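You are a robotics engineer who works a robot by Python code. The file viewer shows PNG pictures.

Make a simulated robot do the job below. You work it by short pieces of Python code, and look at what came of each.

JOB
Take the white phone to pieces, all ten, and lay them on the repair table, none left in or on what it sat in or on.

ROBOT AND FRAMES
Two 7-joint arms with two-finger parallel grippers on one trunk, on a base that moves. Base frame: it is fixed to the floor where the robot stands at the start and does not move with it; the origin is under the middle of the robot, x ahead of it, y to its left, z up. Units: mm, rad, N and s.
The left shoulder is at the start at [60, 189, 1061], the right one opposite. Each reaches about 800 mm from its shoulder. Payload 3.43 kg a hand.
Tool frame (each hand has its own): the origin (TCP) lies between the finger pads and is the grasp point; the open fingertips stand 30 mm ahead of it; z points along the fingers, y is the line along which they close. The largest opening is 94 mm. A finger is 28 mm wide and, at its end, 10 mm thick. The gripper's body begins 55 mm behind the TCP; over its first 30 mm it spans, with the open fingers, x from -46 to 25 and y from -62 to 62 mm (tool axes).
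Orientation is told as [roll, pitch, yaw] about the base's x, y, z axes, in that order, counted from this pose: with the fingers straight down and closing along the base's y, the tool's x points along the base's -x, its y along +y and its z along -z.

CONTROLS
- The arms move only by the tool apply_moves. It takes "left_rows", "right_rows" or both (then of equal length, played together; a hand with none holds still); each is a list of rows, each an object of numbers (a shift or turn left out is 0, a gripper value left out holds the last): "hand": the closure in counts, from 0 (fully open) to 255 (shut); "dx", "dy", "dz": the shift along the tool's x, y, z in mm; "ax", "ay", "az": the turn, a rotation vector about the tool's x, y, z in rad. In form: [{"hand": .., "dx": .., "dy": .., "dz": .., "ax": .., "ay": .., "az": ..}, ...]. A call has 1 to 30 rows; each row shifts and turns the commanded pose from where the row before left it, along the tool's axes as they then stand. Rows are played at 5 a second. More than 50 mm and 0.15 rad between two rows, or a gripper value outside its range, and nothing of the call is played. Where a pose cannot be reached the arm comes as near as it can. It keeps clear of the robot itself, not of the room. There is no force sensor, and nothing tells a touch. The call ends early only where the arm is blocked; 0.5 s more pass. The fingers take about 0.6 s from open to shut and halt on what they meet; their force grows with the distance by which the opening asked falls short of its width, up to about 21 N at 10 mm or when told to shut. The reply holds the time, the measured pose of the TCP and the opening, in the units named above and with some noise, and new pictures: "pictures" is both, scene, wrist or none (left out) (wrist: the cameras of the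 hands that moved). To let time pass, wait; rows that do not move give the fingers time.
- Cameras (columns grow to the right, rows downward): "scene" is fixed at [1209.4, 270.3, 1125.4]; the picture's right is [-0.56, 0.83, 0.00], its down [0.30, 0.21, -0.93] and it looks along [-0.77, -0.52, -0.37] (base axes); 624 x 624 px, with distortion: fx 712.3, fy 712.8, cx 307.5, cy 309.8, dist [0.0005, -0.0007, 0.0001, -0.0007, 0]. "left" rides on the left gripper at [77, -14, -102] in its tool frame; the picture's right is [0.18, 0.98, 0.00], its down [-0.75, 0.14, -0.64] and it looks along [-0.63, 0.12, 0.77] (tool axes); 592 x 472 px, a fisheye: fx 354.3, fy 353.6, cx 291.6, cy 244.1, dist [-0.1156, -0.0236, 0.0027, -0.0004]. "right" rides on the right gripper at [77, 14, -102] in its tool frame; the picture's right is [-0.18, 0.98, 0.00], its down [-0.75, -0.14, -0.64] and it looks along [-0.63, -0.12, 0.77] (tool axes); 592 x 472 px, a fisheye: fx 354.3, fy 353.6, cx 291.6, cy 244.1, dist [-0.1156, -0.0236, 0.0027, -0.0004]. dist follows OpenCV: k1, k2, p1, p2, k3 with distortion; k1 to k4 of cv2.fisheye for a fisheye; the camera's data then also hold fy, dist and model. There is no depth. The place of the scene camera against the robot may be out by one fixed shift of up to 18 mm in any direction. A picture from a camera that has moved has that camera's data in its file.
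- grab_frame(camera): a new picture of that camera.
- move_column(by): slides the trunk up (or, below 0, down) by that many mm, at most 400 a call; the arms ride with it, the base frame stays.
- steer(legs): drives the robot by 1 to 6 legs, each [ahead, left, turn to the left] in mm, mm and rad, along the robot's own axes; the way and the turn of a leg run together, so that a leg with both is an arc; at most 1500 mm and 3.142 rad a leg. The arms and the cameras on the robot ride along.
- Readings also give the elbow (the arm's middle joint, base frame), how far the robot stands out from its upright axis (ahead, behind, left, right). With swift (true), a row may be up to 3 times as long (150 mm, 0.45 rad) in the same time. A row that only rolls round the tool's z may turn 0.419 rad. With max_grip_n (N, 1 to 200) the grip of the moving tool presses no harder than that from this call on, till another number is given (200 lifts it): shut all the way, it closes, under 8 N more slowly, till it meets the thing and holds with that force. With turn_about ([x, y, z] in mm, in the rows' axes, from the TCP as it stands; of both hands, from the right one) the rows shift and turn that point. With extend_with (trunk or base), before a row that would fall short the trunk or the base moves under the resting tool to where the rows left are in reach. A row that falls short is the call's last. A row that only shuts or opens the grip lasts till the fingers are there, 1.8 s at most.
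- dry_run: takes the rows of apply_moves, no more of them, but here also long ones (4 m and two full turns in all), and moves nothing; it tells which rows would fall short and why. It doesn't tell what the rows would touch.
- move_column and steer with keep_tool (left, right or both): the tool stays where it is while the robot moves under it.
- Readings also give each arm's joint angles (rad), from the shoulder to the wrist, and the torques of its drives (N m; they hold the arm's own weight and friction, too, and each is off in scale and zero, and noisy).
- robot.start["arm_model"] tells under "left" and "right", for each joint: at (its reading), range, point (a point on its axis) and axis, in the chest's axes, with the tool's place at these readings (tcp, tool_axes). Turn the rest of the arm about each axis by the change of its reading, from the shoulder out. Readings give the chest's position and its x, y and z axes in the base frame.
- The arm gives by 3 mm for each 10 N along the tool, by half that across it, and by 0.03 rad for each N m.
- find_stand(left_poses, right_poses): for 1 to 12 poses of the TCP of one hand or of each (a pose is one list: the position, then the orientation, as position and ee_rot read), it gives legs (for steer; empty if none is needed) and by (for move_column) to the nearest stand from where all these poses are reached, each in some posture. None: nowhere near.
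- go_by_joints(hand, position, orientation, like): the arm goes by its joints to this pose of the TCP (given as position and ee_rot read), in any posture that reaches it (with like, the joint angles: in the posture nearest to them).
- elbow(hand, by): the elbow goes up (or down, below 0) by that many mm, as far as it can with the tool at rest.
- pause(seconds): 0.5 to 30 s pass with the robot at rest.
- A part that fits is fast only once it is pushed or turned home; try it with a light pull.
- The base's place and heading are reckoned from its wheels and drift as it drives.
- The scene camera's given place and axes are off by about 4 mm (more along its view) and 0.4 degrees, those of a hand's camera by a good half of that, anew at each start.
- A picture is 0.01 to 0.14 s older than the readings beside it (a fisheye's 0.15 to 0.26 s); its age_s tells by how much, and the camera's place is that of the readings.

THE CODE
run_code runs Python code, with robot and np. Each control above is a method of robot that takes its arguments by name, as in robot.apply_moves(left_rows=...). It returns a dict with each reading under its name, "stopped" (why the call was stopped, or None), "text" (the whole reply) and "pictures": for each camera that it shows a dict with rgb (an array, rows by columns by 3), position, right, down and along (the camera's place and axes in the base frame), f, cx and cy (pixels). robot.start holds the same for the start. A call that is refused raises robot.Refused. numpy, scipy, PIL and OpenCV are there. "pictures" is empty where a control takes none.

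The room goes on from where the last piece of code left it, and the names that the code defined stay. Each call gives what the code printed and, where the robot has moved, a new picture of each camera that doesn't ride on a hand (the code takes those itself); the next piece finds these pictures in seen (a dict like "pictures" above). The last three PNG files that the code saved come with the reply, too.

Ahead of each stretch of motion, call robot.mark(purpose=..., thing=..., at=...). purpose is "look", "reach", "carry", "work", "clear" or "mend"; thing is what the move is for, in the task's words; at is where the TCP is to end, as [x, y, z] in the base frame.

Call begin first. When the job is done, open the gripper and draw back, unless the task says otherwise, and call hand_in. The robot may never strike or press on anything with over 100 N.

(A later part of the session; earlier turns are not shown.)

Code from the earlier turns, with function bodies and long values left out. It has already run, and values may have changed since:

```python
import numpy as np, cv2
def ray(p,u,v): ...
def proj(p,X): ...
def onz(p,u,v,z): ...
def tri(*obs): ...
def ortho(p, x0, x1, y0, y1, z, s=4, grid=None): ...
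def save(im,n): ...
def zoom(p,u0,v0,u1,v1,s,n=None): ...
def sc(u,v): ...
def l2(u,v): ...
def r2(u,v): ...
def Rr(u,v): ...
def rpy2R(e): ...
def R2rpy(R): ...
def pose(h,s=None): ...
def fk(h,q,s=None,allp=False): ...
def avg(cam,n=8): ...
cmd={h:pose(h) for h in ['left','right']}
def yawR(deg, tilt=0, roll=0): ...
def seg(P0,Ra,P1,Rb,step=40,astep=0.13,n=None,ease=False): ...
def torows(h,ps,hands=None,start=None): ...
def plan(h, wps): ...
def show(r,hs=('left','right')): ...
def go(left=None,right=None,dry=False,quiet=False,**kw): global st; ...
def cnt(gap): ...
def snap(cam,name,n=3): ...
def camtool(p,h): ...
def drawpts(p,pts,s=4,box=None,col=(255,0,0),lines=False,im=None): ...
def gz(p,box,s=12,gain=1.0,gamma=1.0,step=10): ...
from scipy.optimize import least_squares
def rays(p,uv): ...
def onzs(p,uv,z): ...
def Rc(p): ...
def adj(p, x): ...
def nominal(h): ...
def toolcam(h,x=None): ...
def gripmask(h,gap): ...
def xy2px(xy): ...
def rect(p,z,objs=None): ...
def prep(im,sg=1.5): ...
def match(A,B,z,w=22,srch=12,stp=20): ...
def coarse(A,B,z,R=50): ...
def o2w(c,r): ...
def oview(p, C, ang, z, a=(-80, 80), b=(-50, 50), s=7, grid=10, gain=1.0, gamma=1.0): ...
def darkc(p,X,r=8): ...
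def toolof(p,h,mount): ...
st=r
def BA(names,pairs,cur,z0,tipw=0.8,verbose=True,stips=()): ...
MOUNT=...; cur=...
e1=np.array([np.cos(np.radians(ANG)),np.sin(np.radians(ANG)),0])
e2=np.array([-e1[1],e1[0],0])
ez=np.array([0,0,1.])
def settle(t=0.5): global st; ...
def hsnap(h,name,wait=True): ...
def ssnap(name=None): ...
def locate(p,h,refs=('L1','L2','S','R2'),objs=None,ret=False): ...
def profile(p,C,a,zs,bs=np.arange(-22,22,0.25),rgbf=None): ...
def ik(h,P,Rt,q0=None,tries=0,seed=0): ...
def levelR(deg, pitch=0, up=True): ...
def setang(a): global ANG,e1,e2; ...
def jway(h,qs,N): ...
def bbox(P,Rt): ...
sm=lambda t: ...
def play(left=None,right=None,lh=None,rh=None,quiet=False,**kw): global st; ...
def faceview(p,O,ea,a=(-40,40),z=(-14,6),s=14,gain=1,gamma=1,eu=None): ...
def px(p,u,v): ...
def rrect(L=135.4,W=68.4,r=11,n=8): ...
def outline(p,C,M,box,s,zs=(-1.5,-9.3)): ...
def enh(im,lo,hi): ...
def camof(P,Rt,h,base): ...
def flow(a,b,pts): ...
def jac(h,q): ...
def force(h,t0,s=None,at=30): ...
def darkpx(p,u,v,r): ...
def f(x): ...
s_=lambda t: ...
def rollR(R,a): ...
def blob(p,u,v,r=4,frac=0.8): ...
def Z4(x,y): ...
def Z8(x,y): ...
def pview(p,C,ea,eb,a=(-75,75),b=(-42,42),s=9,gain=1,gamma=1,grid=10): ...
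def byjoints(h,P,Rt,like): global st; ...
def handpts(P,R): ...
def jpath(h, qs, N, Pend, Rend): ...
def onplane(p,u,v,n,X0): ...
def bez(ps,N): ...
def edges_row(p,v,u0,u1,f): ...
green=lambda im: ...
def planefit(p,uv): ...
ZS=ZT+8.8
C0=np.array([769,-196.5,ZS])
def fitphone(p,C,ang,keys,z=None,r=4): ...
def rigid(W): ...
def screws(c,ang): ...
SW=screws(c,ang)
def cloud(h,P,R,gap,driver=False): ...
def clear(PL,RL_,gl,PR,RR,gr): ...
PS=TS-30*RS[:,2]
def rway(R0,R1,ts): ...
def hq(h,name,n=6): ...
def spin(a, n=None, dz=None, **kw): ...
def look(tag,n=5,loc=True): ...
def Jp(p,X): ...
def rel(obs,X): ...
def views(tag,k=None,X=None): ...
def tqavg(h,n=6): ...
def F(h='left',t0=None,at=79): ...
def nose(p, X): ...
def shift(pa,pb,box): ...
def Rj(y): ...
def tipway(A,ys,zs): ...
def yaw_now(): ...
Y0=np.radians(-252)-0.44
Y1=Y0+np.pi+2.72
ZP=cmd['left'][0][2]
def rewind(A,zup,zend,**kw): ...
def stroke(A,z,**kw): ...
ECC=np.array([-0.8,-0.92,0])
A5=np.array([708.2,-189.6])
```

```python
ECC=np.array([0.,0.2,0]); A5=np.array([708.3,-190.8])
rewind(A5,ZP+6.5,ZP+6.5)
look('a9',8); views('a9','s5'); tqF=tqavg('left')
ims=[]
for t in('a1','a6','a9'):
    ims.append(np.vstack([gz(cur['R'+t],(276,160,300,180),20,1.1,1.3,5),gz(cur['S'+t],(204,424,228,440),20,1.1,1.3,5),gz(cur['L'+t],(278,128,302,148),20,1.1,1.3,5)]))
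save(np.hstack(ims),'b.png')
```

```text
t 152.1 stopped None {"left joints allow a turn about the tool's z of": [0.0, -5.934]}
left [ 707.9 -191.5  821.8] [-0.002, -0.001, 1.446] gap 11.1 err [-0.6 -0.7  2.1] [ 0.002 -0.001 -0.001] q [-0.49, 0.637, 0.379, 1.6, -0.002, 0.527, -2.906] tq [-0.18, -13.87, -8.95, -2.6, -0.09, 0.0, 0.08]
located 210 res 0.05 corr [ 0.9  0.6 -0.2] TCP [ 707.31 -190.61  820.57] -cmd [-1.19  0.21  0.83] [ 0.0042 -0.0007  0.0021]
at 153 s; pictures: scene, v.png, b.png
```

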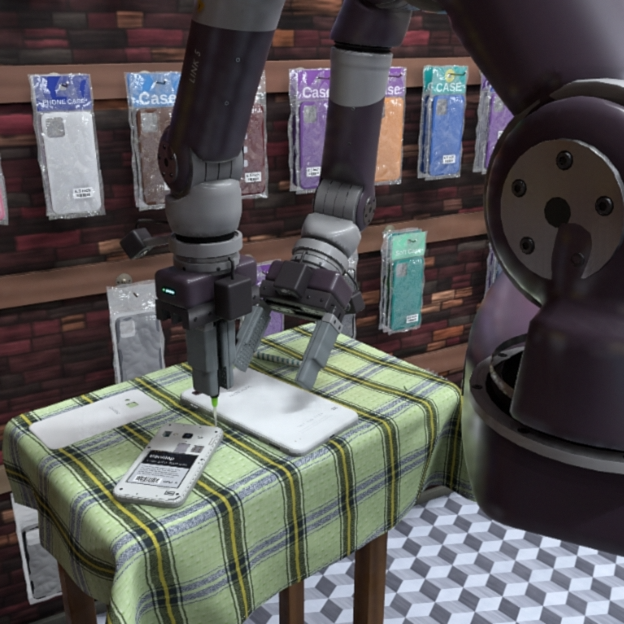

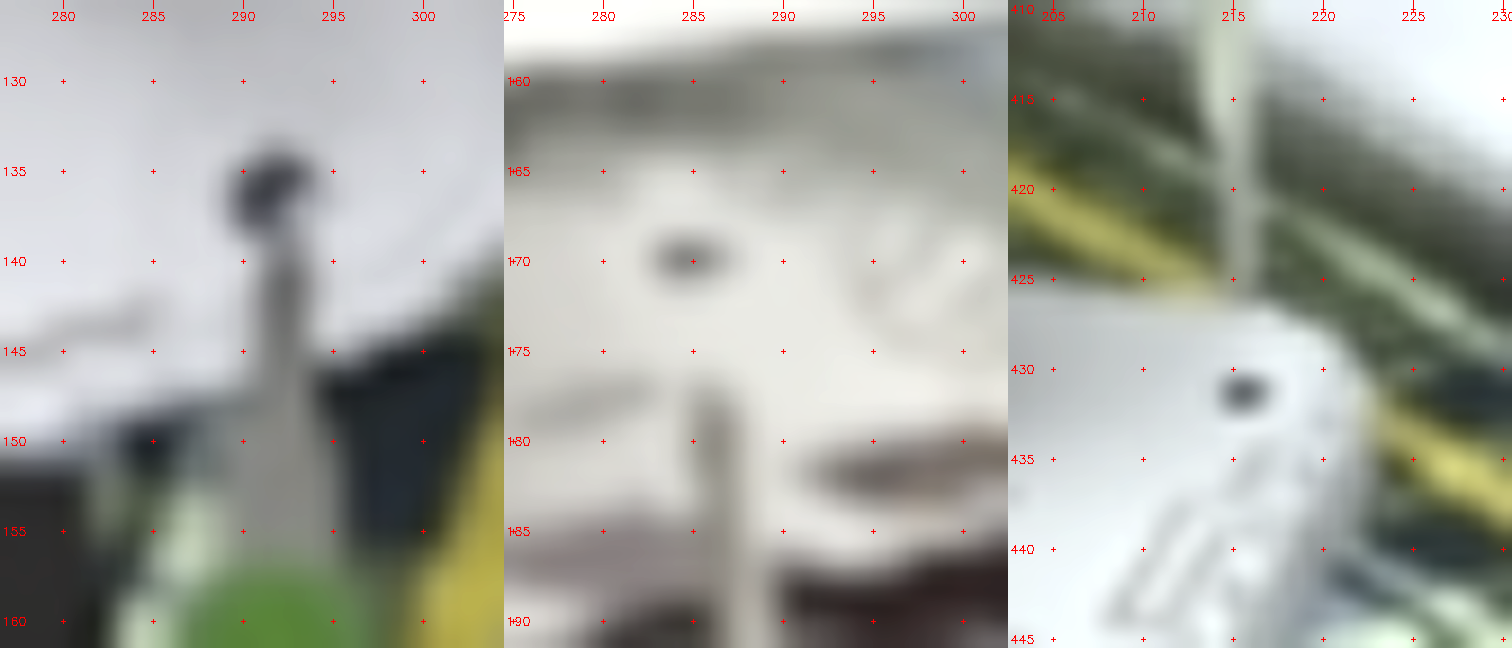

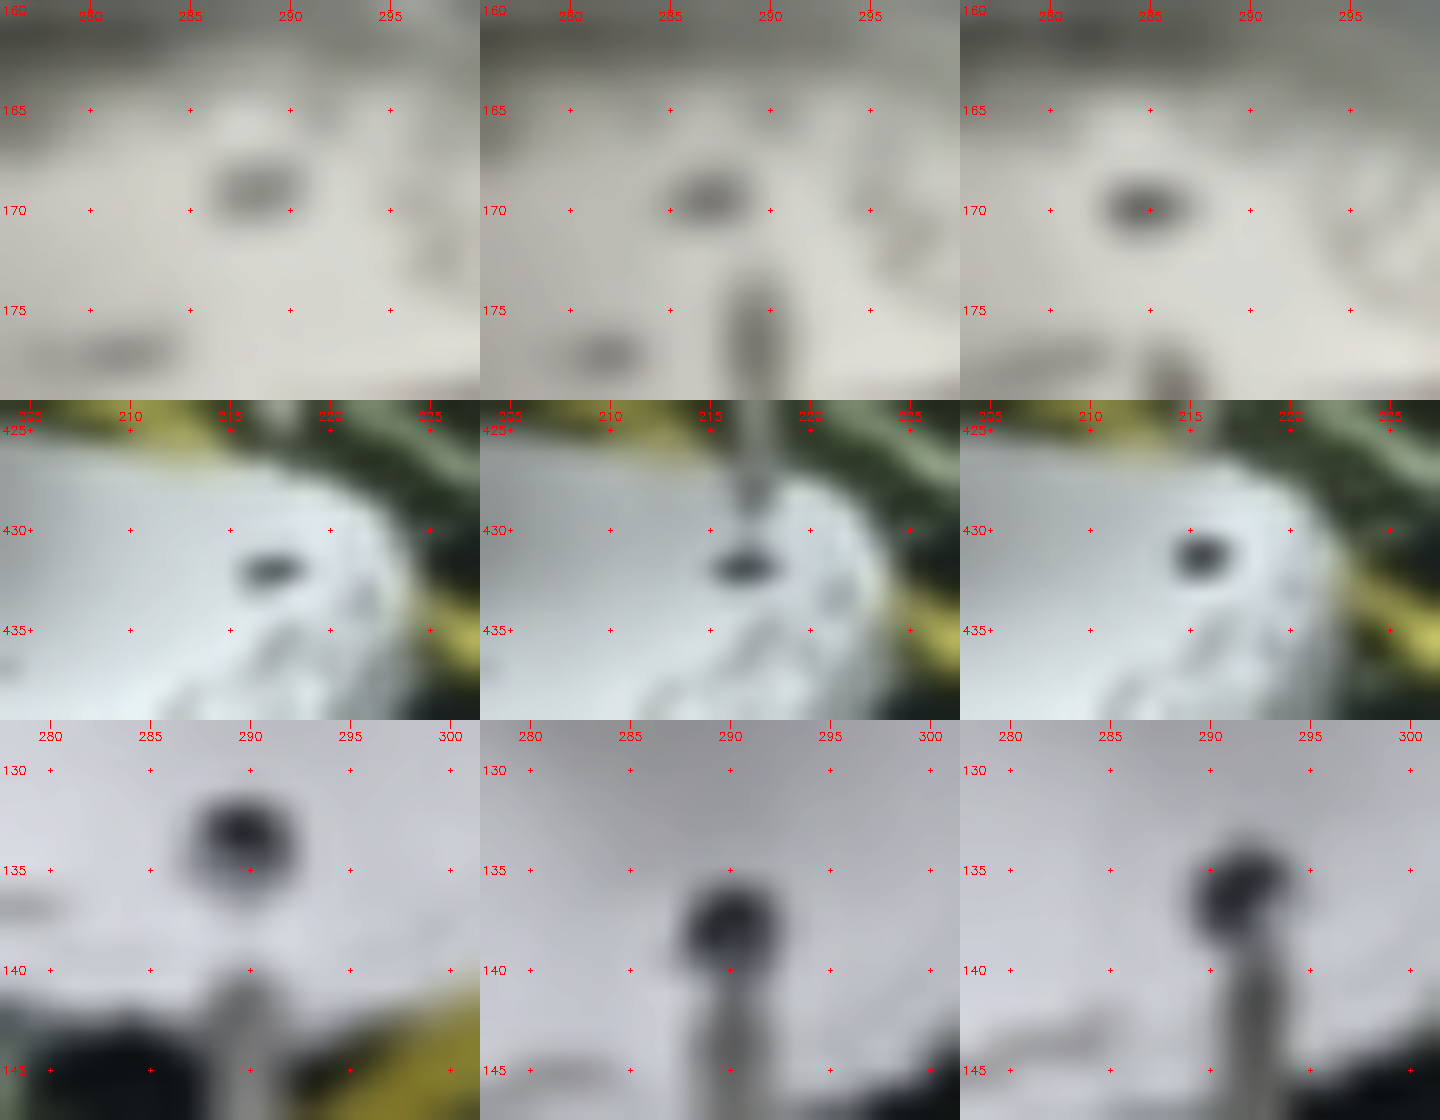

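```python
ECC=np.array([0.,0.,0]); A5=np.array([708.6,-190.8])
ys=[Y0]*3+list(np.linspace(Y0,Y1,15)[1:]); zs=[ZP+4,ZP+1.6,ZP]+[ZP]*14
play(left=tipway(A5,ys,zs),swift=True)
look('b1',6); views('b1','s5'); print(F())
print('R nose',np.round(nose(cur['Rb1'],SW['s5']+[0,0,31]),2),'bg',shift(cur['Ra3'],cur['Rb1'],(130,150,175,180)))
save(np.vstack([oview(cur[n],C0,18,ZS,(-75,75),(-42,42),7,10,1.0,1.2) for n in('Sa9','Sb1')]),'b.png')
```

```text
t 156.3 stopped None {"left joints allow a turn about the tool's z of": [5.934, 0.0]}
left [ 708.6 -190.9  815.5] [-0.005, 0.0, 1.027] gap 11.1 err [ 0.  -0.1  2.3] [ 0.005 -0.    -0.004] q [-0.492, 0.651, 0.417, 1.569, -0.007, 0.504, 2.962] tq [-0.02, -10.82, -7.0, -2.21, -0.06, -0.36, 0.11]
located 151 res 0.04 corr [ 0.8 -0.9 -0.8] TCP [ 707.52 -190.31  815.08] -cmd [-1.08  0.49  1.84] [ 0.0005 -0.0033  0.0039]
[-0.5 -0.6 -7.6]
R nose [290.72 215.1 ] bg [-0.61  0.71]
at 157 s; pictures: scene, v.png, b.png
```

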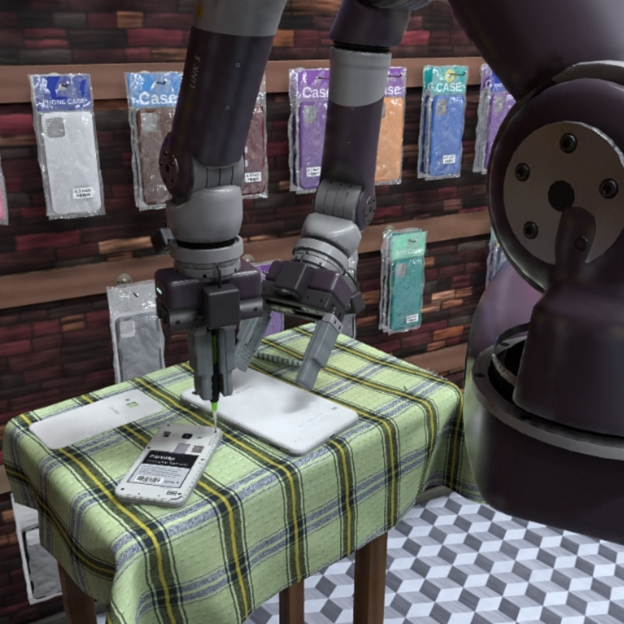

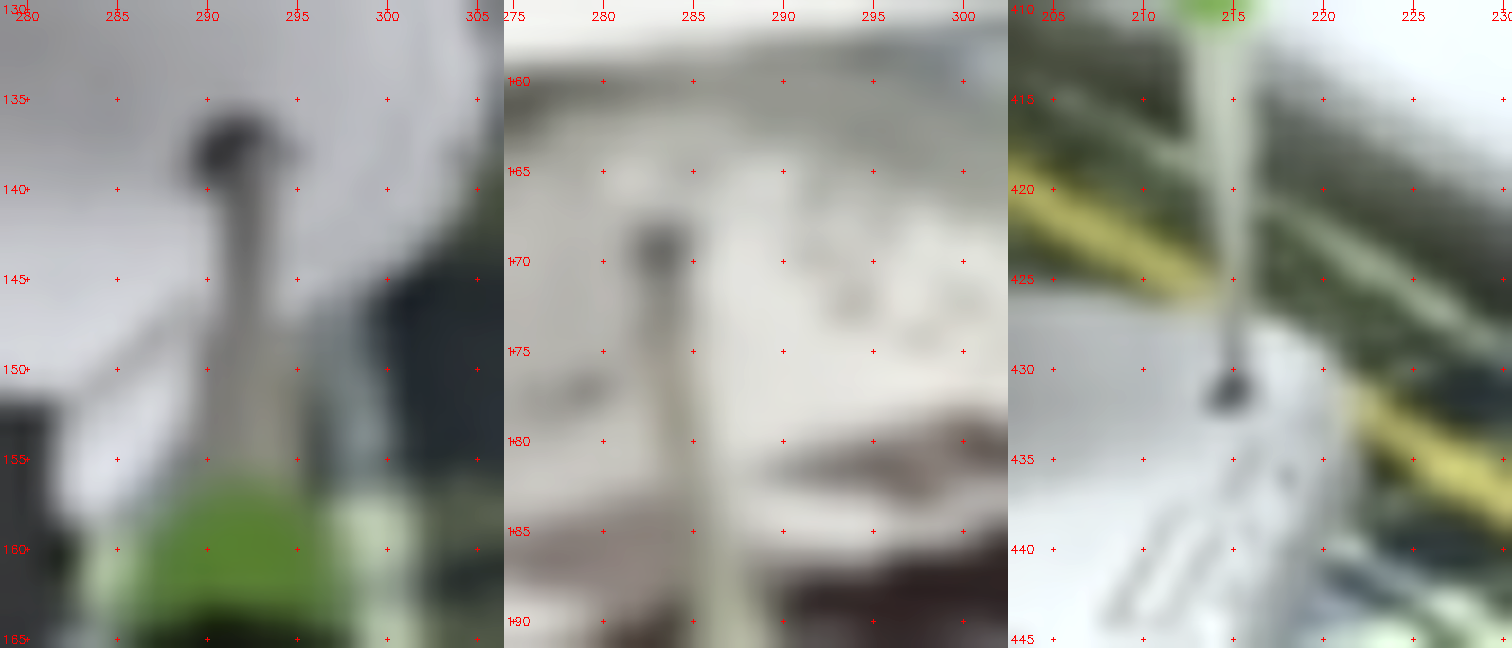

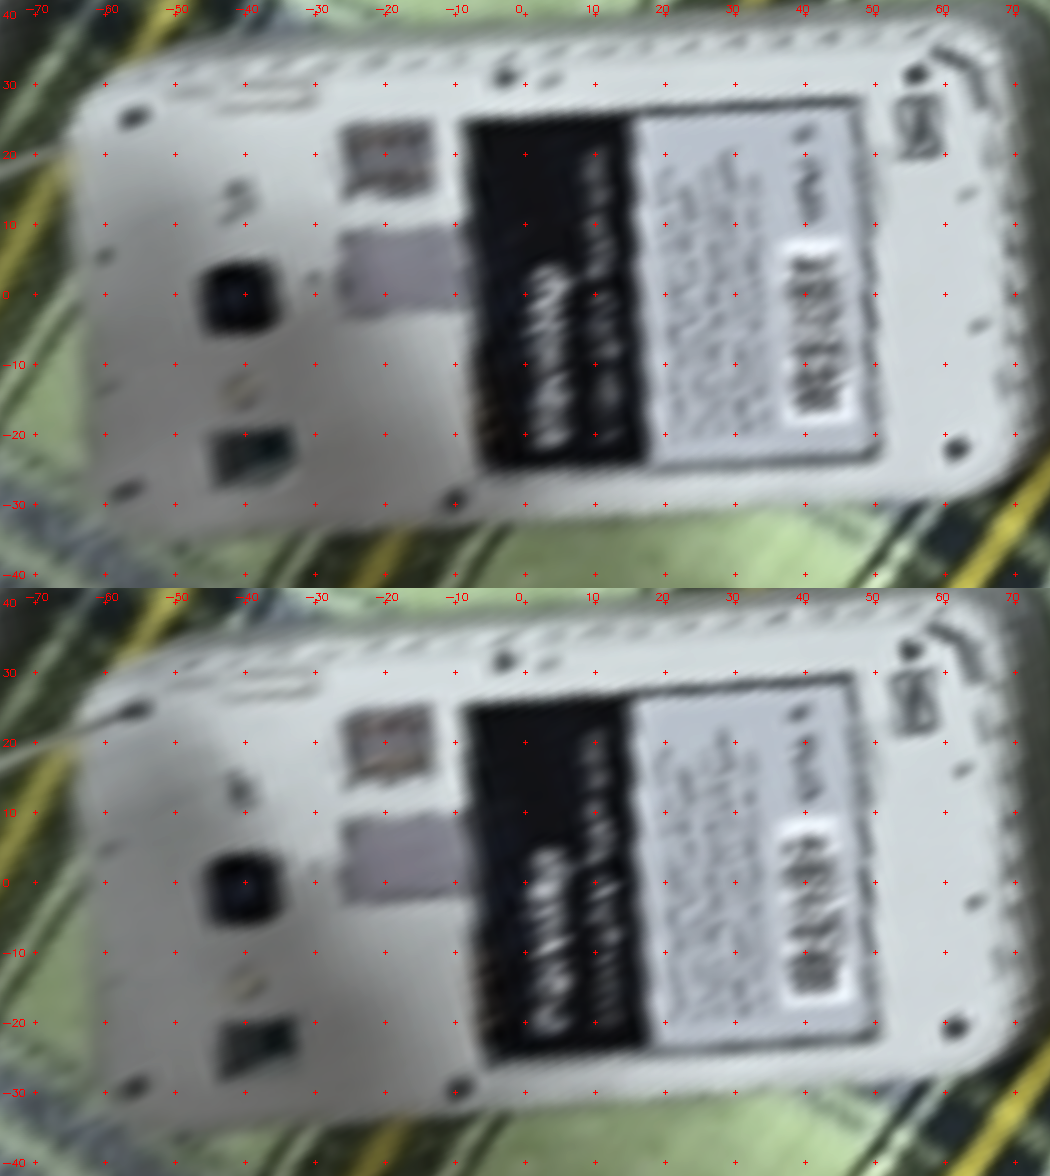

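```python
def gfit(p,u,v,r=4,sig=1.5):
    # dark round spot on a sloping ground
    u0,v0=int(round(u)),int(round(v)); g=p['rgb'][v0-r:v0+r+1,u0-r:u0+r+1].astype(float).mean(2); vv,uu=np.mgrid[v0-r:v0+r+1,u0-r:u0+r+1]
    k=np.hypot(uu-u0,vv-v0)<=r+0.3
    f=lambda x:((x[0]+x[1]*(uu-u0)+x[2]*(vv-v0)-x[3]*np.exp(-((uu-x[4])**2/x[6]**2+(vv-x[5])**2/x[7]**2)/2))-g)[k]
    s=least_squares(f,[np.percentile(g,70),0,0,60,u,v,sig,sig],loss='soft_l1',f_scale=6); return s.x[4:6],s.x[3],s.x[6:8]
ref=cur['La1']
px=dict(s1=(114.3,119),s2=(115.6,43.6),s3=(199.5,127.3),s4=(229.6,33.6),s5=(289.6,134.1),s6=(315.8,50.6))
for k,(u,v) in px.items():
    uv,a,s=gfit(ref,u,v); X=onz(ref,*uv,ZS); uv2,a2,s2=gfit(cur['Sa1'],*proj(cur['Sa1'],X),3,1.0); X2=onz(cur['Sa1'],*uv2,ZS)
    out=[]
    for n in('L20','L25','La2','La4'):
        try:
            w=proj(cur[n],X)
            if 6<w[0]<585 and 6<w[1]<465:
                uv3,a3,s3=gfit(cur[n],*w)
                if a3>30 and np.hypot(*(uv3-w))<3: out.append((n,(onz(cur[n],*uv3,ZS)-X)[:2].round(1).tolist()))
        except Exception as e: pass
    print(k,uv.round(1),X.round(1),'model',(SW[k]-X)[:2].round(1),'scene',(X2-X)[:2].round(1),out)
save(oview(ref,C0,18,ZS,(-75,75),(-42,42),9,10,1.0,1.2),'a.png')
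```

```text
s1 [113.4 119.1] [ 813.3 -153.4  738.5] model [ 0.6 -0.7] scene [0.9 0.9] [('L20', [-0.1, 0.4]), ('La2', [0.3, -0.0])]
s2 [115.3  43. ] [ 832.9 -203.5  738.5] model [ 0.4 -0.7] scene [1.1 0.8] [('L20', [0.3, 0.5]), ('La2', [0.3, 0.0]), ('La4', [0.4, 2.0])]
s3 [198.8 126.7] [ 756.8 -169.4  738.5] model [0.4 0.1] scene [0.8 1.1] [('L20', [0.2, 0.7]), ('L25', [0.2, 0.6]), ('La2', [-0.1, 0.2]), ('La4', [-0.6, 0.7])]
s4 [229.8  33.3] [ 765.9 -229.3  738.5] model [ 0.2 -0.3] scene [1.1 1.5] [('L20', [-0.1, 0.5]), ('L25', [0.3, 1.3]), ('La2', [-0.0, 0.1]), ('La4', [0.5, 1.3])]
s5 [289.8 133.5] [ 707.5 -188.8  738.5] model [0.2 0.6] scene [0.8 1.3] [('L20', [0.1, 0.9]), ('L25', [0.4, 1.0]), ('La2', [0.1, 0.6]), ('La4', [0.4, 0.3])]
s6 [315.6  50.1] [ 720.5 -240.6  738.5] model [-0.4 -0. ] scene [1.1 1.3] [('L25', [0.6, 1.4]), ('La2', [-0.3, -0.1]), ('La4', [-1.8, -0.2])]
at 157 s; pictures: a.png
```

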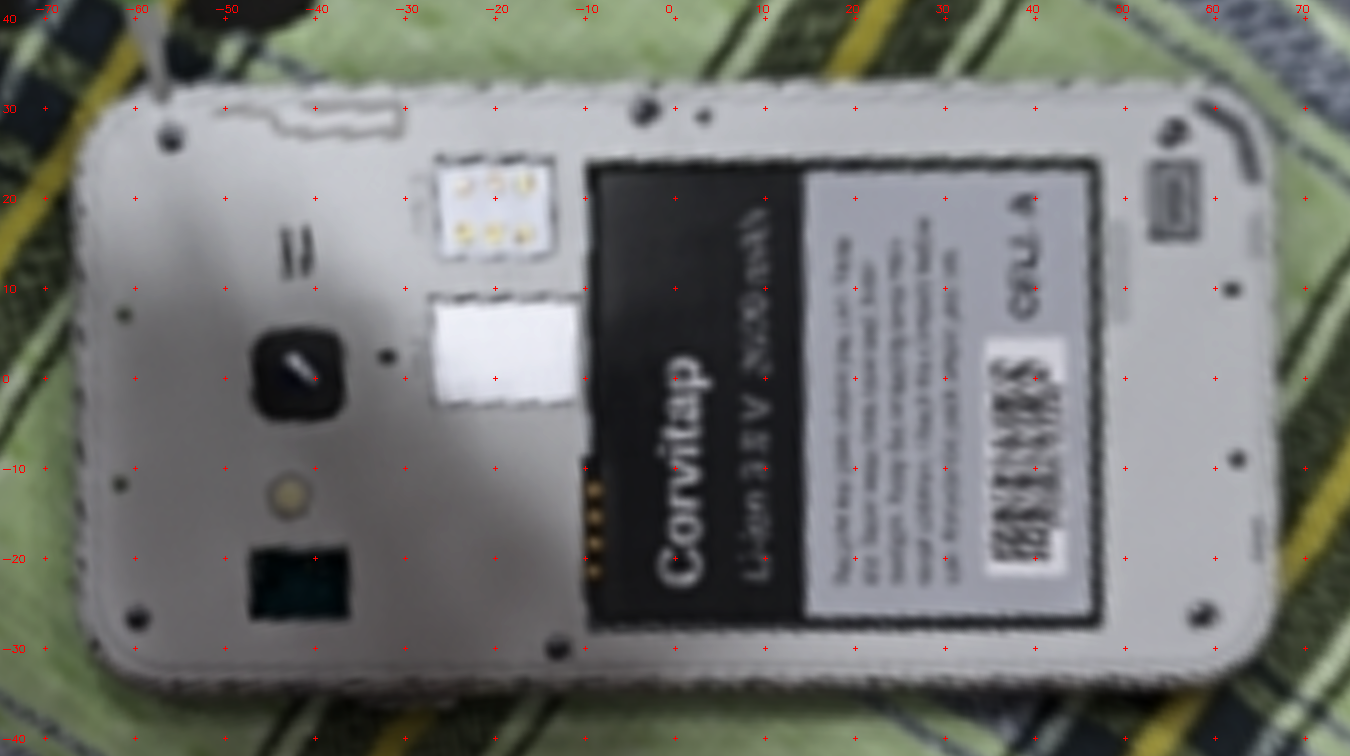

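```python
S0={'s1':(813.4,-153.2),'s2':(833.05,-203.25),'s3':(756.85,-169.1),'s4':(765.95,-229.0),'s5':(707.6,-188.3),'s6':(720.4,-240.4)}
S0={k:np.array(v) for k,v in S0.items()}; CR=np.array([770.,-196.2]); 
def rot2(t): return np.array([[np.cos(t),-np.sin(t)],[np.sin(t),np.cos(t)]])
GA,GB=np.meshgrid(np.arange(-60,63,0.6),np.arange(-29,30,0.6)); GXY=CR+GA[...,None]*e1[:2]+GB[...,None]*e2[:2]
def mv(XY,x): return (XY-CR)@rot2(x[2]).T+CR+x[:2]
def samp(p,x,g=None,z=None):
    X=np.dstack([mv(GXY,x),np.full(GA.shape,ZS if z is None else z)]); uv=proj(p,X).astype(np.float32)
    g=np.log(p['rgb'].astype(np.float32).mean(2)+25) if g is None else g
    from scipy.ndimage import map_coordinates
    s=map_coordinates(g,[uv[...,1],uv[...,0]],order=1,mode='nearest').astype(np.float32); s=cv2.GaussianBlur(s,(0,0),1.3); return s-cv2.GaussianBlur(s,(0,0),7)
TREF=samp(cur['Sa1'],np.zeros(3))
def track(p,x0,T=None):
    T=TREF if T is None else T; g=np.log(p['rgb'].astype(np.float32).mean(2)+25)
    s=least_squares(lambda x:(samp(p,x*[1,1,0.02],g)-T)[::2,::2].ravel(),x0/np.array([1,1,0.02])+1e-3,diff_step=None,jac=lambda x:np.array([((samp(p,(x+d)*[1,1,.02],g)-samp(p,(x-d)*[1,1,.02],g))[::2,::2].ravel())/0.4 for d in np.eye(3)*0.2]).T,loss='soft_l1',f_scale=0.03,max_nfev=25)
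    return s.x*[1,1,0.02],float(np.median(np.abs(s.fun)))
x=np.zeros(3)
for t in('a2','a3','a4','a5','a6','a7','a8','a9','b1'):
    x,r=track(cur['S'+t],x); Pl,Rl=toolof(cur['L'+t],'left',MOUNT['left']); ax=Pl+Rl@[0,0,77.5]
    print(t,x.round(3),round(r,4),'s5',mv(S0['s5'],x).round(2),'axis-screw',(ax[:2]-mv(S0['s5'],x)).round(2))
XP=x
```

```text
a2 [-0.002  0.012 -0.   ] 0.0023 s5 [ 707.6  -188.28] axis-screw [-0.87 -0.45]
a3 [ 0.093 -0.057 -0.003] 0.0088 s5 [ 707.71 -188.19] axis-screw [-0.11 -0.56]
a4 [-0.017  0.129  0.013] 0.0112 s5 [ 707.48 -189.  ] axis-screw [-0.09 -0.06]
a5 [-0.261  0.266  0.008] 0.0114 s5 [ 707.28 -188.52] axis-screw [-0.39 -1.49]
a6 [-0.086  0.306  0.011] 0.0082 s5 [ 707.43 -188.69] axis-screw [-1.03 -0.46]
a7 [-0.396  0.143  0.008] 0.0125 s5 [ 707.14 -188.65] axis-screw [-1.72 -2.52]
a8 [0.23  0.823 0.049] 0.015 s5 [ 707.52 -190.55] axis-screw [-0.8   0.83]
a9 [0.316 0.952 0.049] 0.0111 s5 [ 707.6  -190.43] axis-screw [-0.24  0.14]
b1 [0.2   1.396 0.069] 0.0165 s5 [ 707.4  -191.25] axis-screw [0.37 0.98]
at 157 s; pictures: none, as the robot has not moved
```

```python
BIAS=np.array([0.9,-0.3])
def aim(k): return mv(S0[k],XP)+BIAS
def glance(tag,n=5):
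    for h,k in(('left','L'),('right','R')):
        hsnap(h,k+tag,False); hq(h,k+tag,n)
    if np.allclose(cmd['right'][0],PS): cur['R'+tag]=dict(cur['R35'],rgb=cur['R'+tag]['rgb'])
    ssnap('S'+tag); hq('scene','S'+tag,n)
def vrow(tag,k,s=14):
    X=np.r_[mv(S0[k],XP),ZS]; ims=[]
    for c in 'LRS':
        p=cur[c+tag]; u,v=(291,138) if c=='L' else np.round(proj(p,X)).astype(int); hw=13
        ims.append(gz(p,(u-hw,v-hw+(-5 if c=='S' else 5),u+hw,v+hw+(-5 if c=='S' else 5)),s,1.15,1,5))
    return np.hstack(ims)
rewind(aim('s5'),ZP+6.5,ZP+6.5)
glance('b2'); XP,r=track(cur['Sb2'],XP); print(XP,r,aim('s5'))
save(vrow('b2','s5',18),'v.png')
```

```text
t 160.3 stopped None {"left joints allow a turn about the tool's z of": [0.0, -5.934]}
left [ 709.6 -192.9  819.6] [0.001, 0.0, 1.443] gap 11.1 err [ 1.3 -1.4 -0.1] [-0.001 -0.     0.002] q [-0.487, 0.623, 0.449, 1.546, 0.003, 0.522, -2.916] tq [0.23, -13.73, -9.1, -2.44, 0.1, 0.01, 0.09]
[0.40152976 1.51945889 0.07282529] 0.012490272521972656 [ 708.49211515 -191.64176339]
at 160 s; pictures: scene, v.png
```

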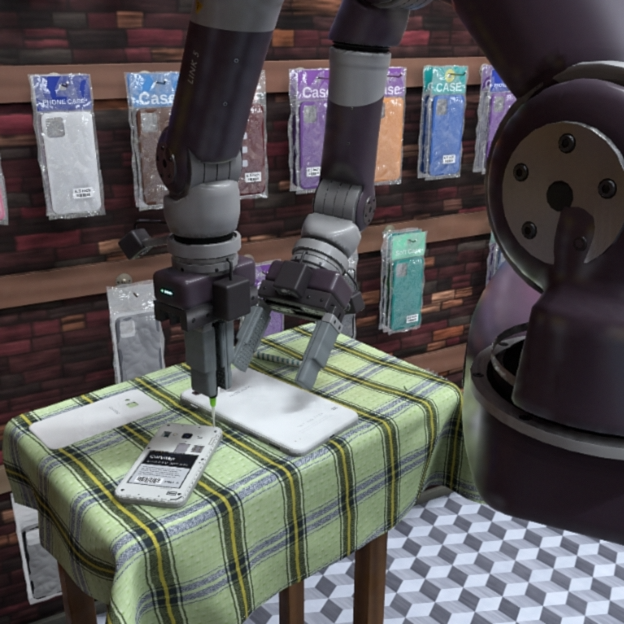

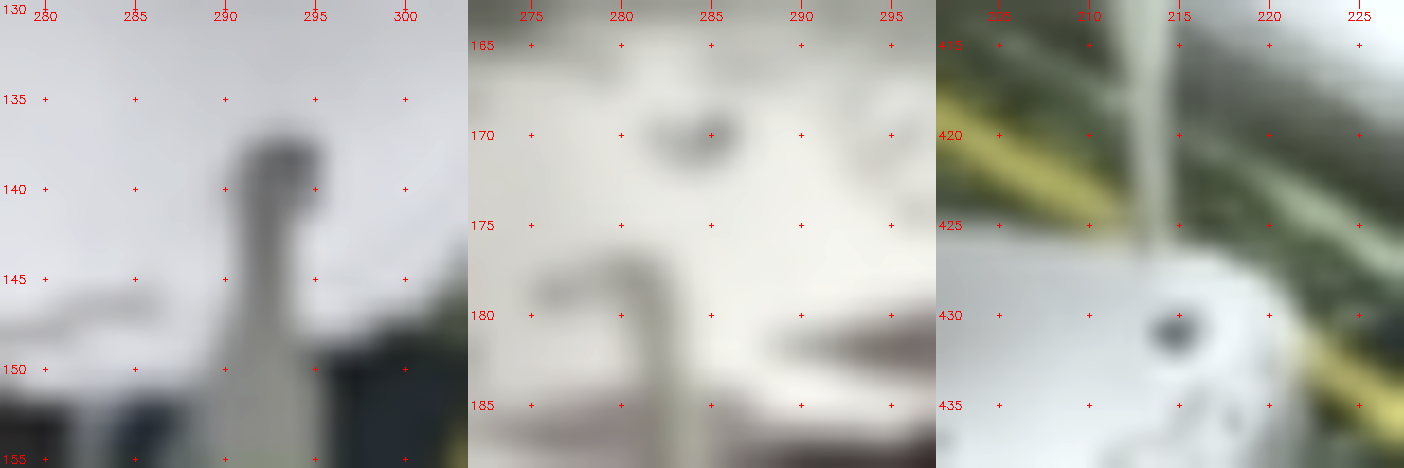

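```python
def nosepx(p):
    im=p['rgb'][146:172,278:306].astype(float); g=(im[...,1]-0.5*(im[...,0]+im[...,2]))/(im.mean(2)+15)
    g=np.clip((g-0.22)/0.25,0,1)*(im[...,0]<0.85*im[...,1]); vv,uu=np.mgrid[146:172,278:306]
    return np.array([(g*uu).sum()/g.sum(),(g*vv).sum()/g.sum()])
for t in('25','a1','a2','a3','a4','a5','a6','a7','a8','a9','b1','b2'): print(t,nosepx(cur['L'+t]).round(2))
```

```text
25 [289.91 161.76]
a1 [290.13 161.88]
a2 [290.47 161.74]
a3 [290.38 161.79]
a4 [290.44 161.6 ]
a5 [290.57 162.69]
a6 [290.66 162.56]
a7 [290.27 162.83]
a8 [291.82 161.66]
a9 [292.   161.65]
b1 [291.79 161.22]
b2 [291.92 161.36]
at 160 s; pictures: none, as the robot has not moved
```

```python
import io,contextlib
def qlocate(p,h):
    with contextlib.redirect_stdout(io.StringIO()): return locate(p,h,refs=('L1','L2','S','R2','L20','L21','La1'))
def tipworld(tag):
    p=cur['L'+tag]=qlocate(cur['L'+tag],'left'); nu,nv=nosepx(p); Pl,Rl=toolof(p,'left',MOUNT['left'])
    t=onplane(toolcam('left',MOUNT['left']),292.2+1.45*(nu-291.9),139.2+1.7*(nv-161.5),ez,np.array([0,0,77.4]))
    return Pl+Rl@t,t
def offset(tag,k):
    T,t=tipworld(tag); o=np.r_[T[:2]-mv(S0[k],XP),T[2]-ZS]; print(tag,'tip-screw',o.round(2),'ecc',t[:2].round(2)); return o
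o=offset('b2','s5')
A=cmd['left'][0][:2]; A=0.3*aim('s5')+0.7*(A-o[:2]); print(A,aim('s5'))
robot.mark(purpose='work',thing='screw',at=[float(A[0]),float(A[1]),float(ZP+0.8)])
play(left=tipway(A,[Y0]*3,[ZP+4.5,ZP+2.2,ZP+0.8]),quiet=True)
glance('b3'); o=offset('b3','s5'); print(F())
save(vrow('b3','s5',18),'v.png')
```

```text
b2 tip-screw [-0.2  -2.16  2.07] ecc [0.59 0.23]
[ 708.49742795 -190.06235126] [ 708.49211515 -191.64176339]
b3 tip-screw [ 0.01  0.79 -0.05] ecc [0.66 0.21]
[-0.4 -0.3 -6. ]
at 161 s; pictures: scene, v.png
```

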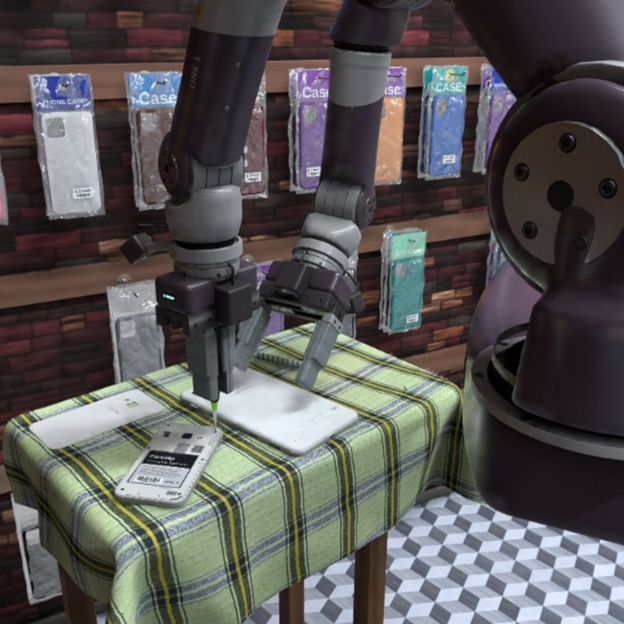

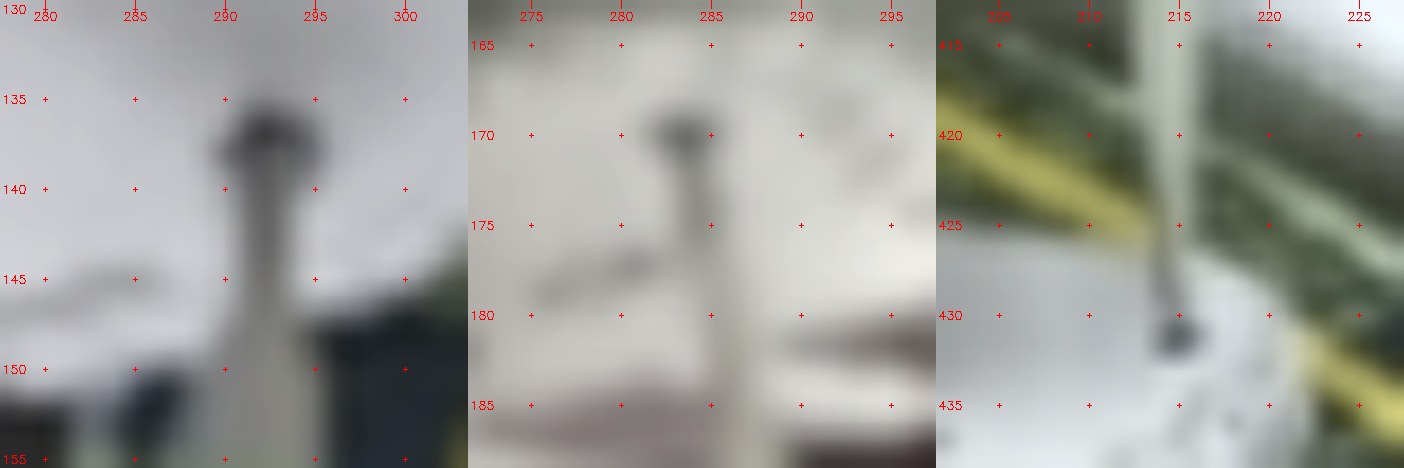

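```python
BIAS=np.array([0.9,0.2])
stroke(0.5*(A+aim('s5')),ZP+1.0,quiet=True)
glance('b4'); XP,r=track(cur['Sb4'],XP); o=offset('b4','s5'); print(F(),XP)
print('R nose',np.round(nose(cur['Rb4'],SW['s5']+[0,0,31]),2),'bg',shift(cur['Ra3'],cur['Rb4'],(130,150,175,180)))
rewind(aim('s5'),ZP+7,ZP+7)
glance('b5'); XP,r=track(cur['Sb5'],XP); o=offset('b5','s5')
save(np.vstack([vrow('b4','s5',16),vrow('b5','s5',16)]),'v.png')
```

```text
b4 tip-screw [ 3.43 -0.94 -2.02] ecc [0.47 0.03]
[ 0.1 -0.1 -2.9] [0.642837   1.45206238 0.07172396]
R nose [291.37 215.95] bg [-0.46  0.76]
t 168.0 stopped None {"left joints allow a turn about the tool's z of": [0.0, -5.934]}
left [ 708.6 -191.4  820.8] [-0.003, 0.0, 1.444] gap 11.1 err [-0.1 -0.3  0.6] [0.003 0.    0.001] q [-0.49, 0.614, 0.492, 1.518, -0.007, 0.515, -2.902] tq [0.05, -13.8, -9.23, -2.65, -0.06, -0.01, 0.12]
b5 tip-screw [0.63 0.16 4.53] ecc [0.45 0.05]
at 168 s; pictures: scene, v.png
```

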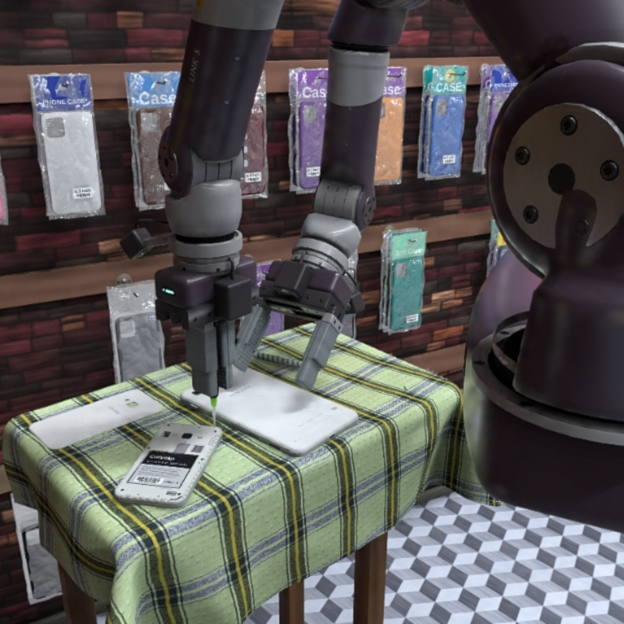

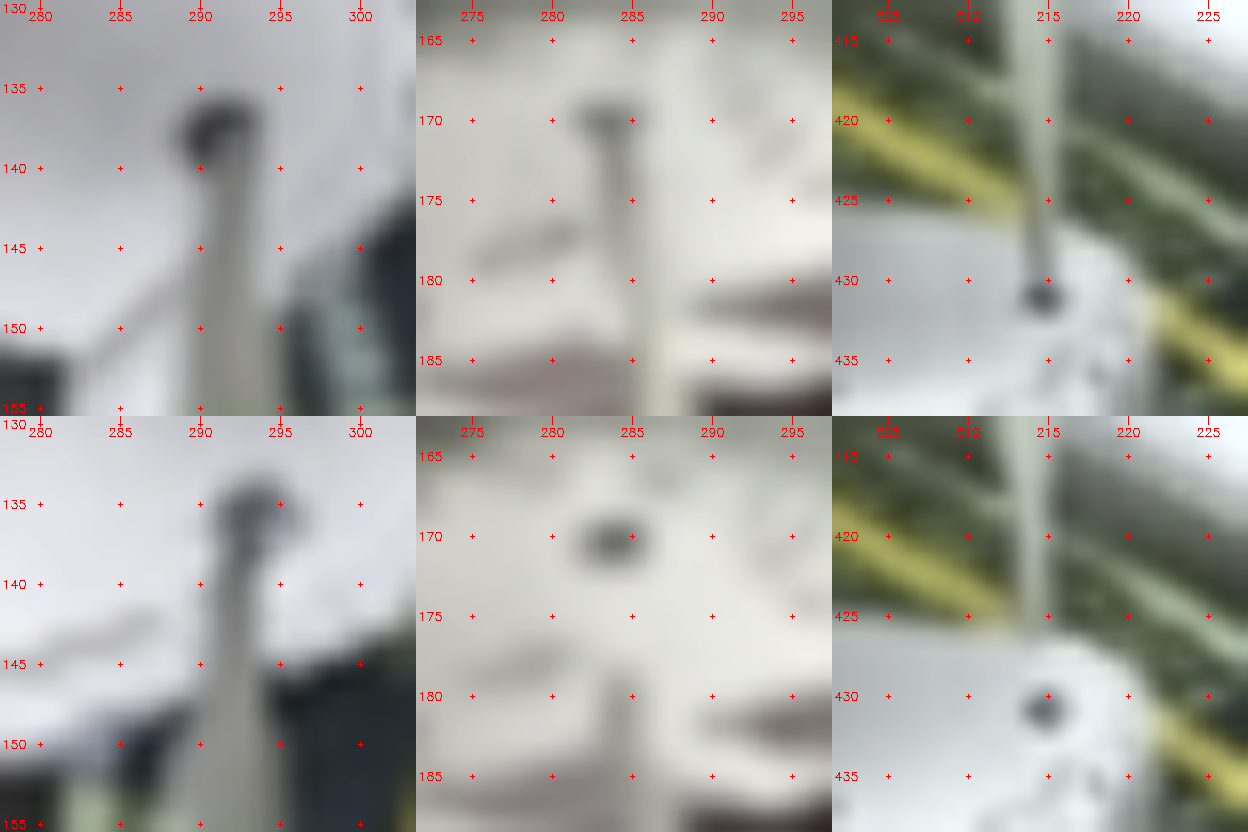

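```python
NS={'s5':4}; cnt_=[0]
def seat(k,o,zp):
    A=cmd['left'][0][:2]; A=0.4*aim(k)+0.6*(A-o[:2]); z0=cmd['left'][0][2]
    play(left=tipway(A,[Y0]*3,[zp+(z0-zp)*0.62,zp+1.4,zp]),quiet=True); return A
def cycle(k,o):
    global XP
    cnt_[0]+=1; t='c%d'%cnt_[0]; zp=ZP+0.25*NS[k]
    A=seat(k,o,zp)
    glance(t+'s',3); os_=offset(t+'s',k); rows=[vrow(t+'s',k,13)]
    if np.hypot(*os_[:2])>1.6: print('off centre, stop'); save(np.vstack(rows),'v.png'); return None
    stroke(0.5*(A+aim(k)),zp+0.1,quiet=True); NS[k]+=1
    glance(t+'e',3); XP,r=track(cur['S'+t+'e'],XP); rows.append(vrow(t+'e',k,13))
    print('strokes',NS[k],'F',F(),'R nose',np.round(nose(cur['R'+t+'e'],np.r_[mv(S0[k],XP),ZS+31]),2),'bg',shift(cur['Ra3'],cur['R'+t+'e'],(130,150,175,180)))
    rewind(aim(k),zp+6,zp+6,quiet=True)
    glance(t+'u'); XP,r=track(cur['S'+t+'u'],XP); o=offset(t+'u',k); rows.append(vrow(t+'u',k,13)); print(XP.round(3),st['clock'],st['stopped'])
    save(np.vstack(rows),'v.png'); return o
o=cycle('s5',o)
```

```text
c1s tip-screw [ 0.71  0.49 -0.16] ecc [ 0.53 -0.08]
strokes 5 F [-0.4  0.4 -3. ] R nose [291.17 216.09] bg [-0.54  0.69]
c1u tip-screw [1.49 1.81 3.92] ecc [-0.57 -0.38]
[0.322 1.832 0.085] 175.5 None
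at 175 s; pictures: scene, v.png
```

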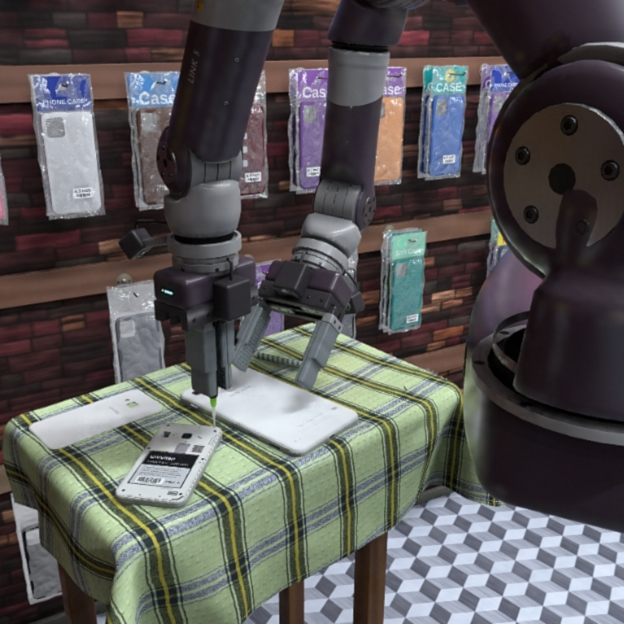

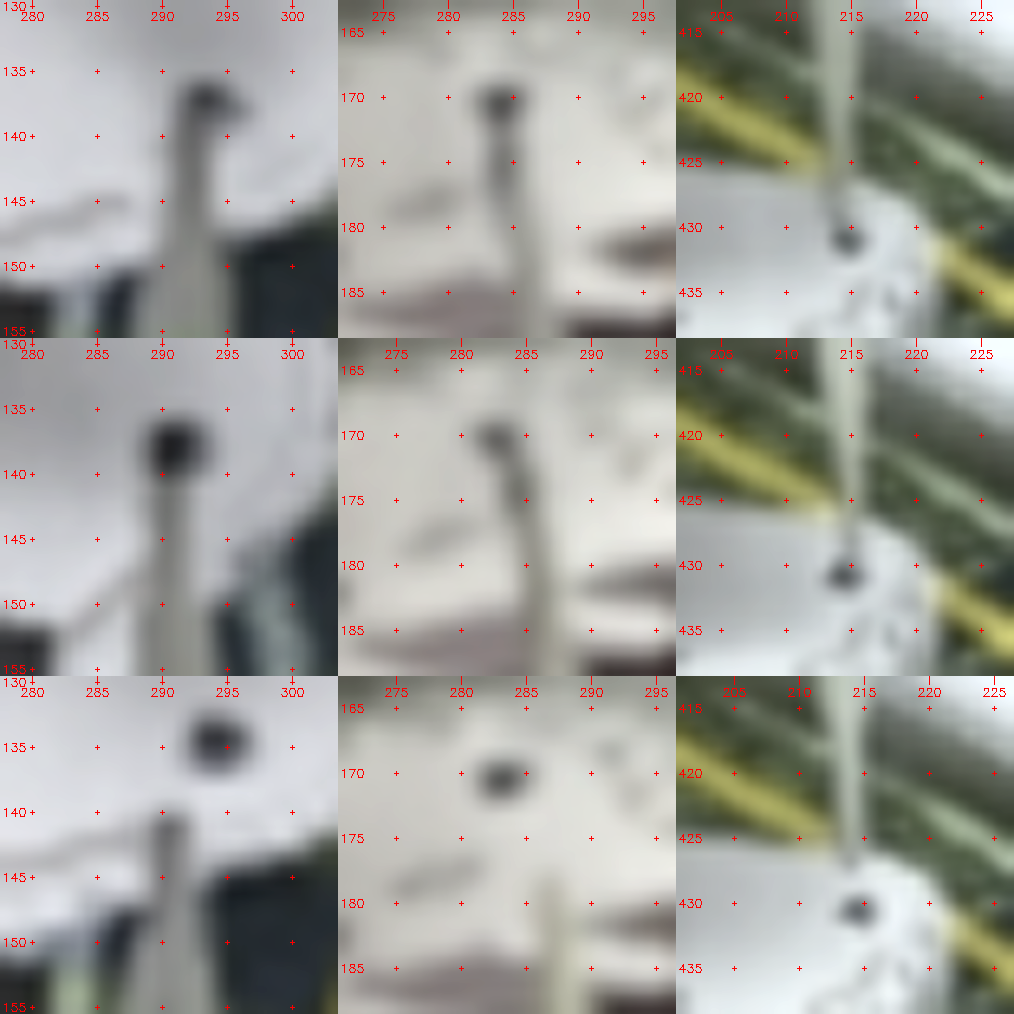

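```python
def offset(tag,k):
    global ECC
    T,t=tipworld(tag); o=np.r_[T[:2]-mv(S0[k],XP),T[2]-ZS]; print(tag,'tip-screw',o.round(2),'ecc',t[:2].round(2)); ECC=np.array([t[0]-0.2,t[1],0])*0.8; return o
def seat(k,o,zp):
    A=(cmd['left'][0]+cmd['left'][1]@ECC)[:2]; A=0.4*aim(k)+0.6*(A-o[:2]); z0=cmd['left'][0][2]
    play(left=tipway(A,[Y0]*3,[zp+(z0-zp)*0.62,zp+1.4,zp]),quiet=True); return A
BIAS=np.array([0.5,-0.1])
o=offset('c1u','s5'); o=cycle('s5',o)
```

```text
c1u tip-screw [1.55 1.96 4.09] ecc [-0.57 -0.38]
c2s tip-screw [-1.21 -0.59 -0.12] ecc [-0.58 -0.34]
strokes 6 F [ 0.3 -0.4 -2.6] R nose [289.73 216.66] bg [-0.44  0.72]
c2u tip-screw [-4.88  2.73  1.52] ecc [-0.35 -0.25]
[0.254 1.804 0.083] 182.9 None
at 183 s; pictures: scene, v.png
```

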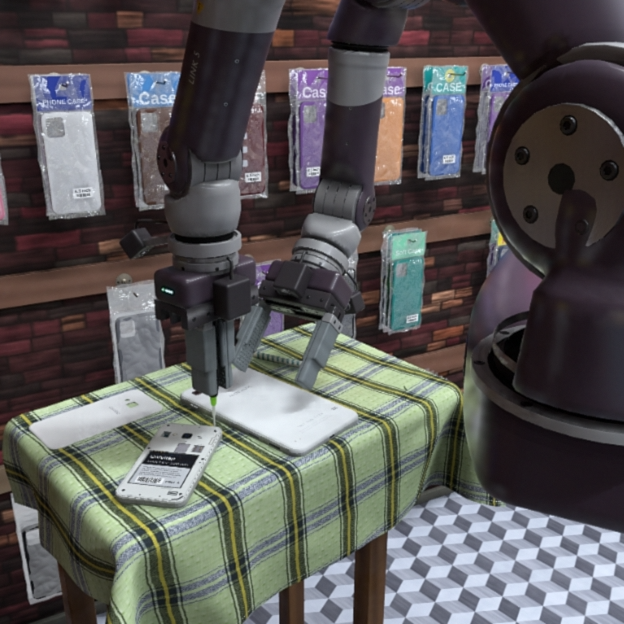

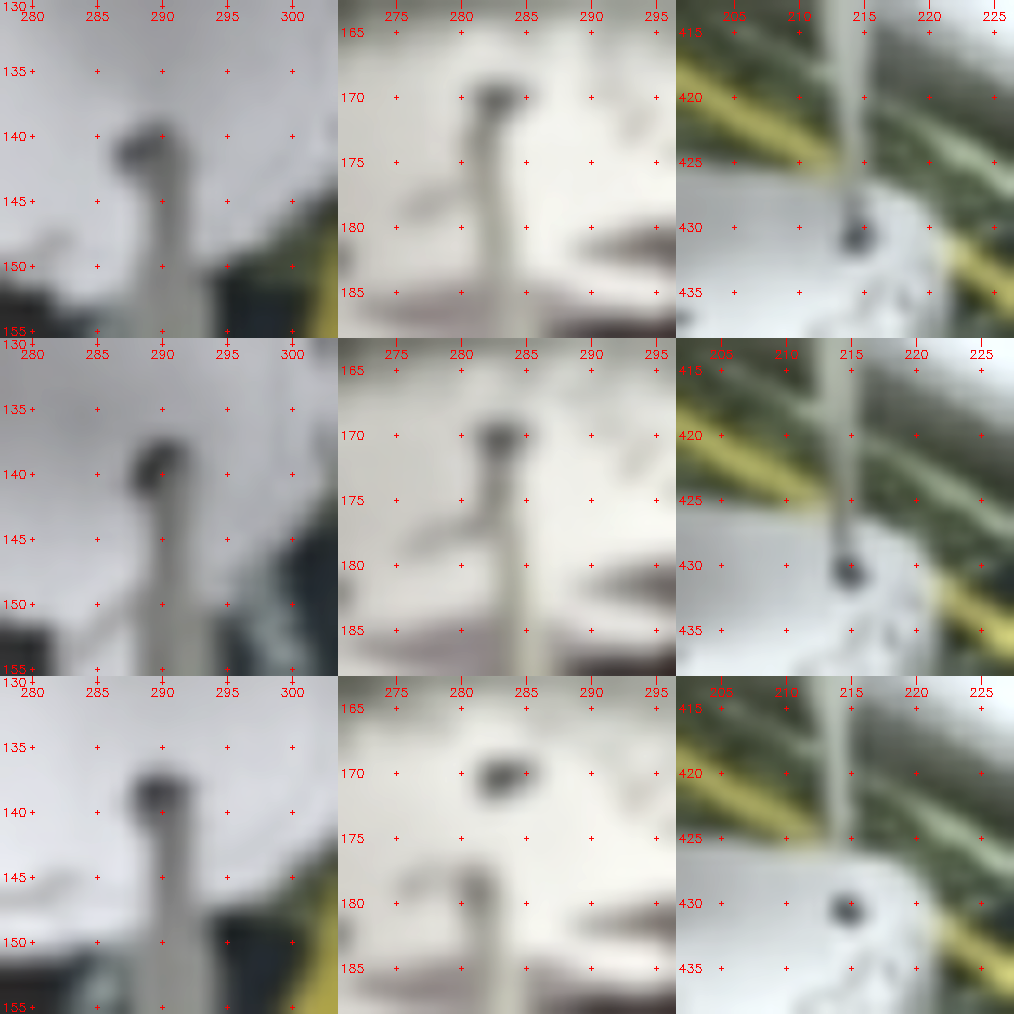

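```python
def rewind(A,zup,zend,**kw):
    ys=[Y1]+list(np.linspace(Y1,Y0,15)[1:])+[Y0,Y0]; zs=[zup]*15+[(zup+zend)/2,zend]
    return play(left=tipway(A,ys,zs),swift=True,**kw)
def cycle(k,o):
    global XP
    cnt_[0]+=1; t='c%d'%cnt_[0]; zp=ZP+0.25*NS[k]
    A=seat(k,o,zp)
    glance(t+'s',3); os_=offset(t+'s',k); rows=[vrow(t+'s',k,13)]
    if np.hypot(*os_[:2])>1.7: print('off centre, stop'); save(np.vstack(rows),'v.png'); return None
    stroke(0.5*(A+aim(k)),zp+0.1,quiet=True); NS[k]+=1
    glance(t+'e',3); XP,r=track(cur['S'+t+'e'],XP); rows.append(vrow(t+'e',k,13))
    print('strokes',NS[k],'F',F(),'R nose',np.round(nose(cur['R'+t+'e'],np.r_[mv(S0[k],XP),ZS+31]),2),'bg',shift(cur['Ra3'],cur['R'+t+'e'],(130,150,175,180)))
    rewind(aim(k),zp+6.3,zp+5.3,quiet=True)
    glance(t+'u'); XP,r=track(cur['S'+t+'u'],XP); o=offset(t+'u',k); rows.append(vrow(t+'u',k,13)); print(XP.round(3),st['clock'],st['stopped'])
    save(np.vstack(rows),'v.png'); return o
settle(); glance('c2v'); o=offset('c2v','s5')
if abs(o[2]-4.8)<1.5: o=cycle('s5',o)
```

```text
c2v tip-screw [-0.86 -0.18  4.3 ] ecc [-0.25 -0.25]
c3s tip-screw [-0.99 -0.22  1.16] ecc [-0.26 -0.31]
strokes 7 F [ 0.2 -0.4 -0.5] R nose [290.75 213.71] bg [-0.34  0.83]
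c3u tip-screw [-0.2   0.23  4.17] ecc [-0.24 -0.24]
[-0.874  1.391  0.103] 190.7 None
at 191 s; pictures: scene, v.png
```

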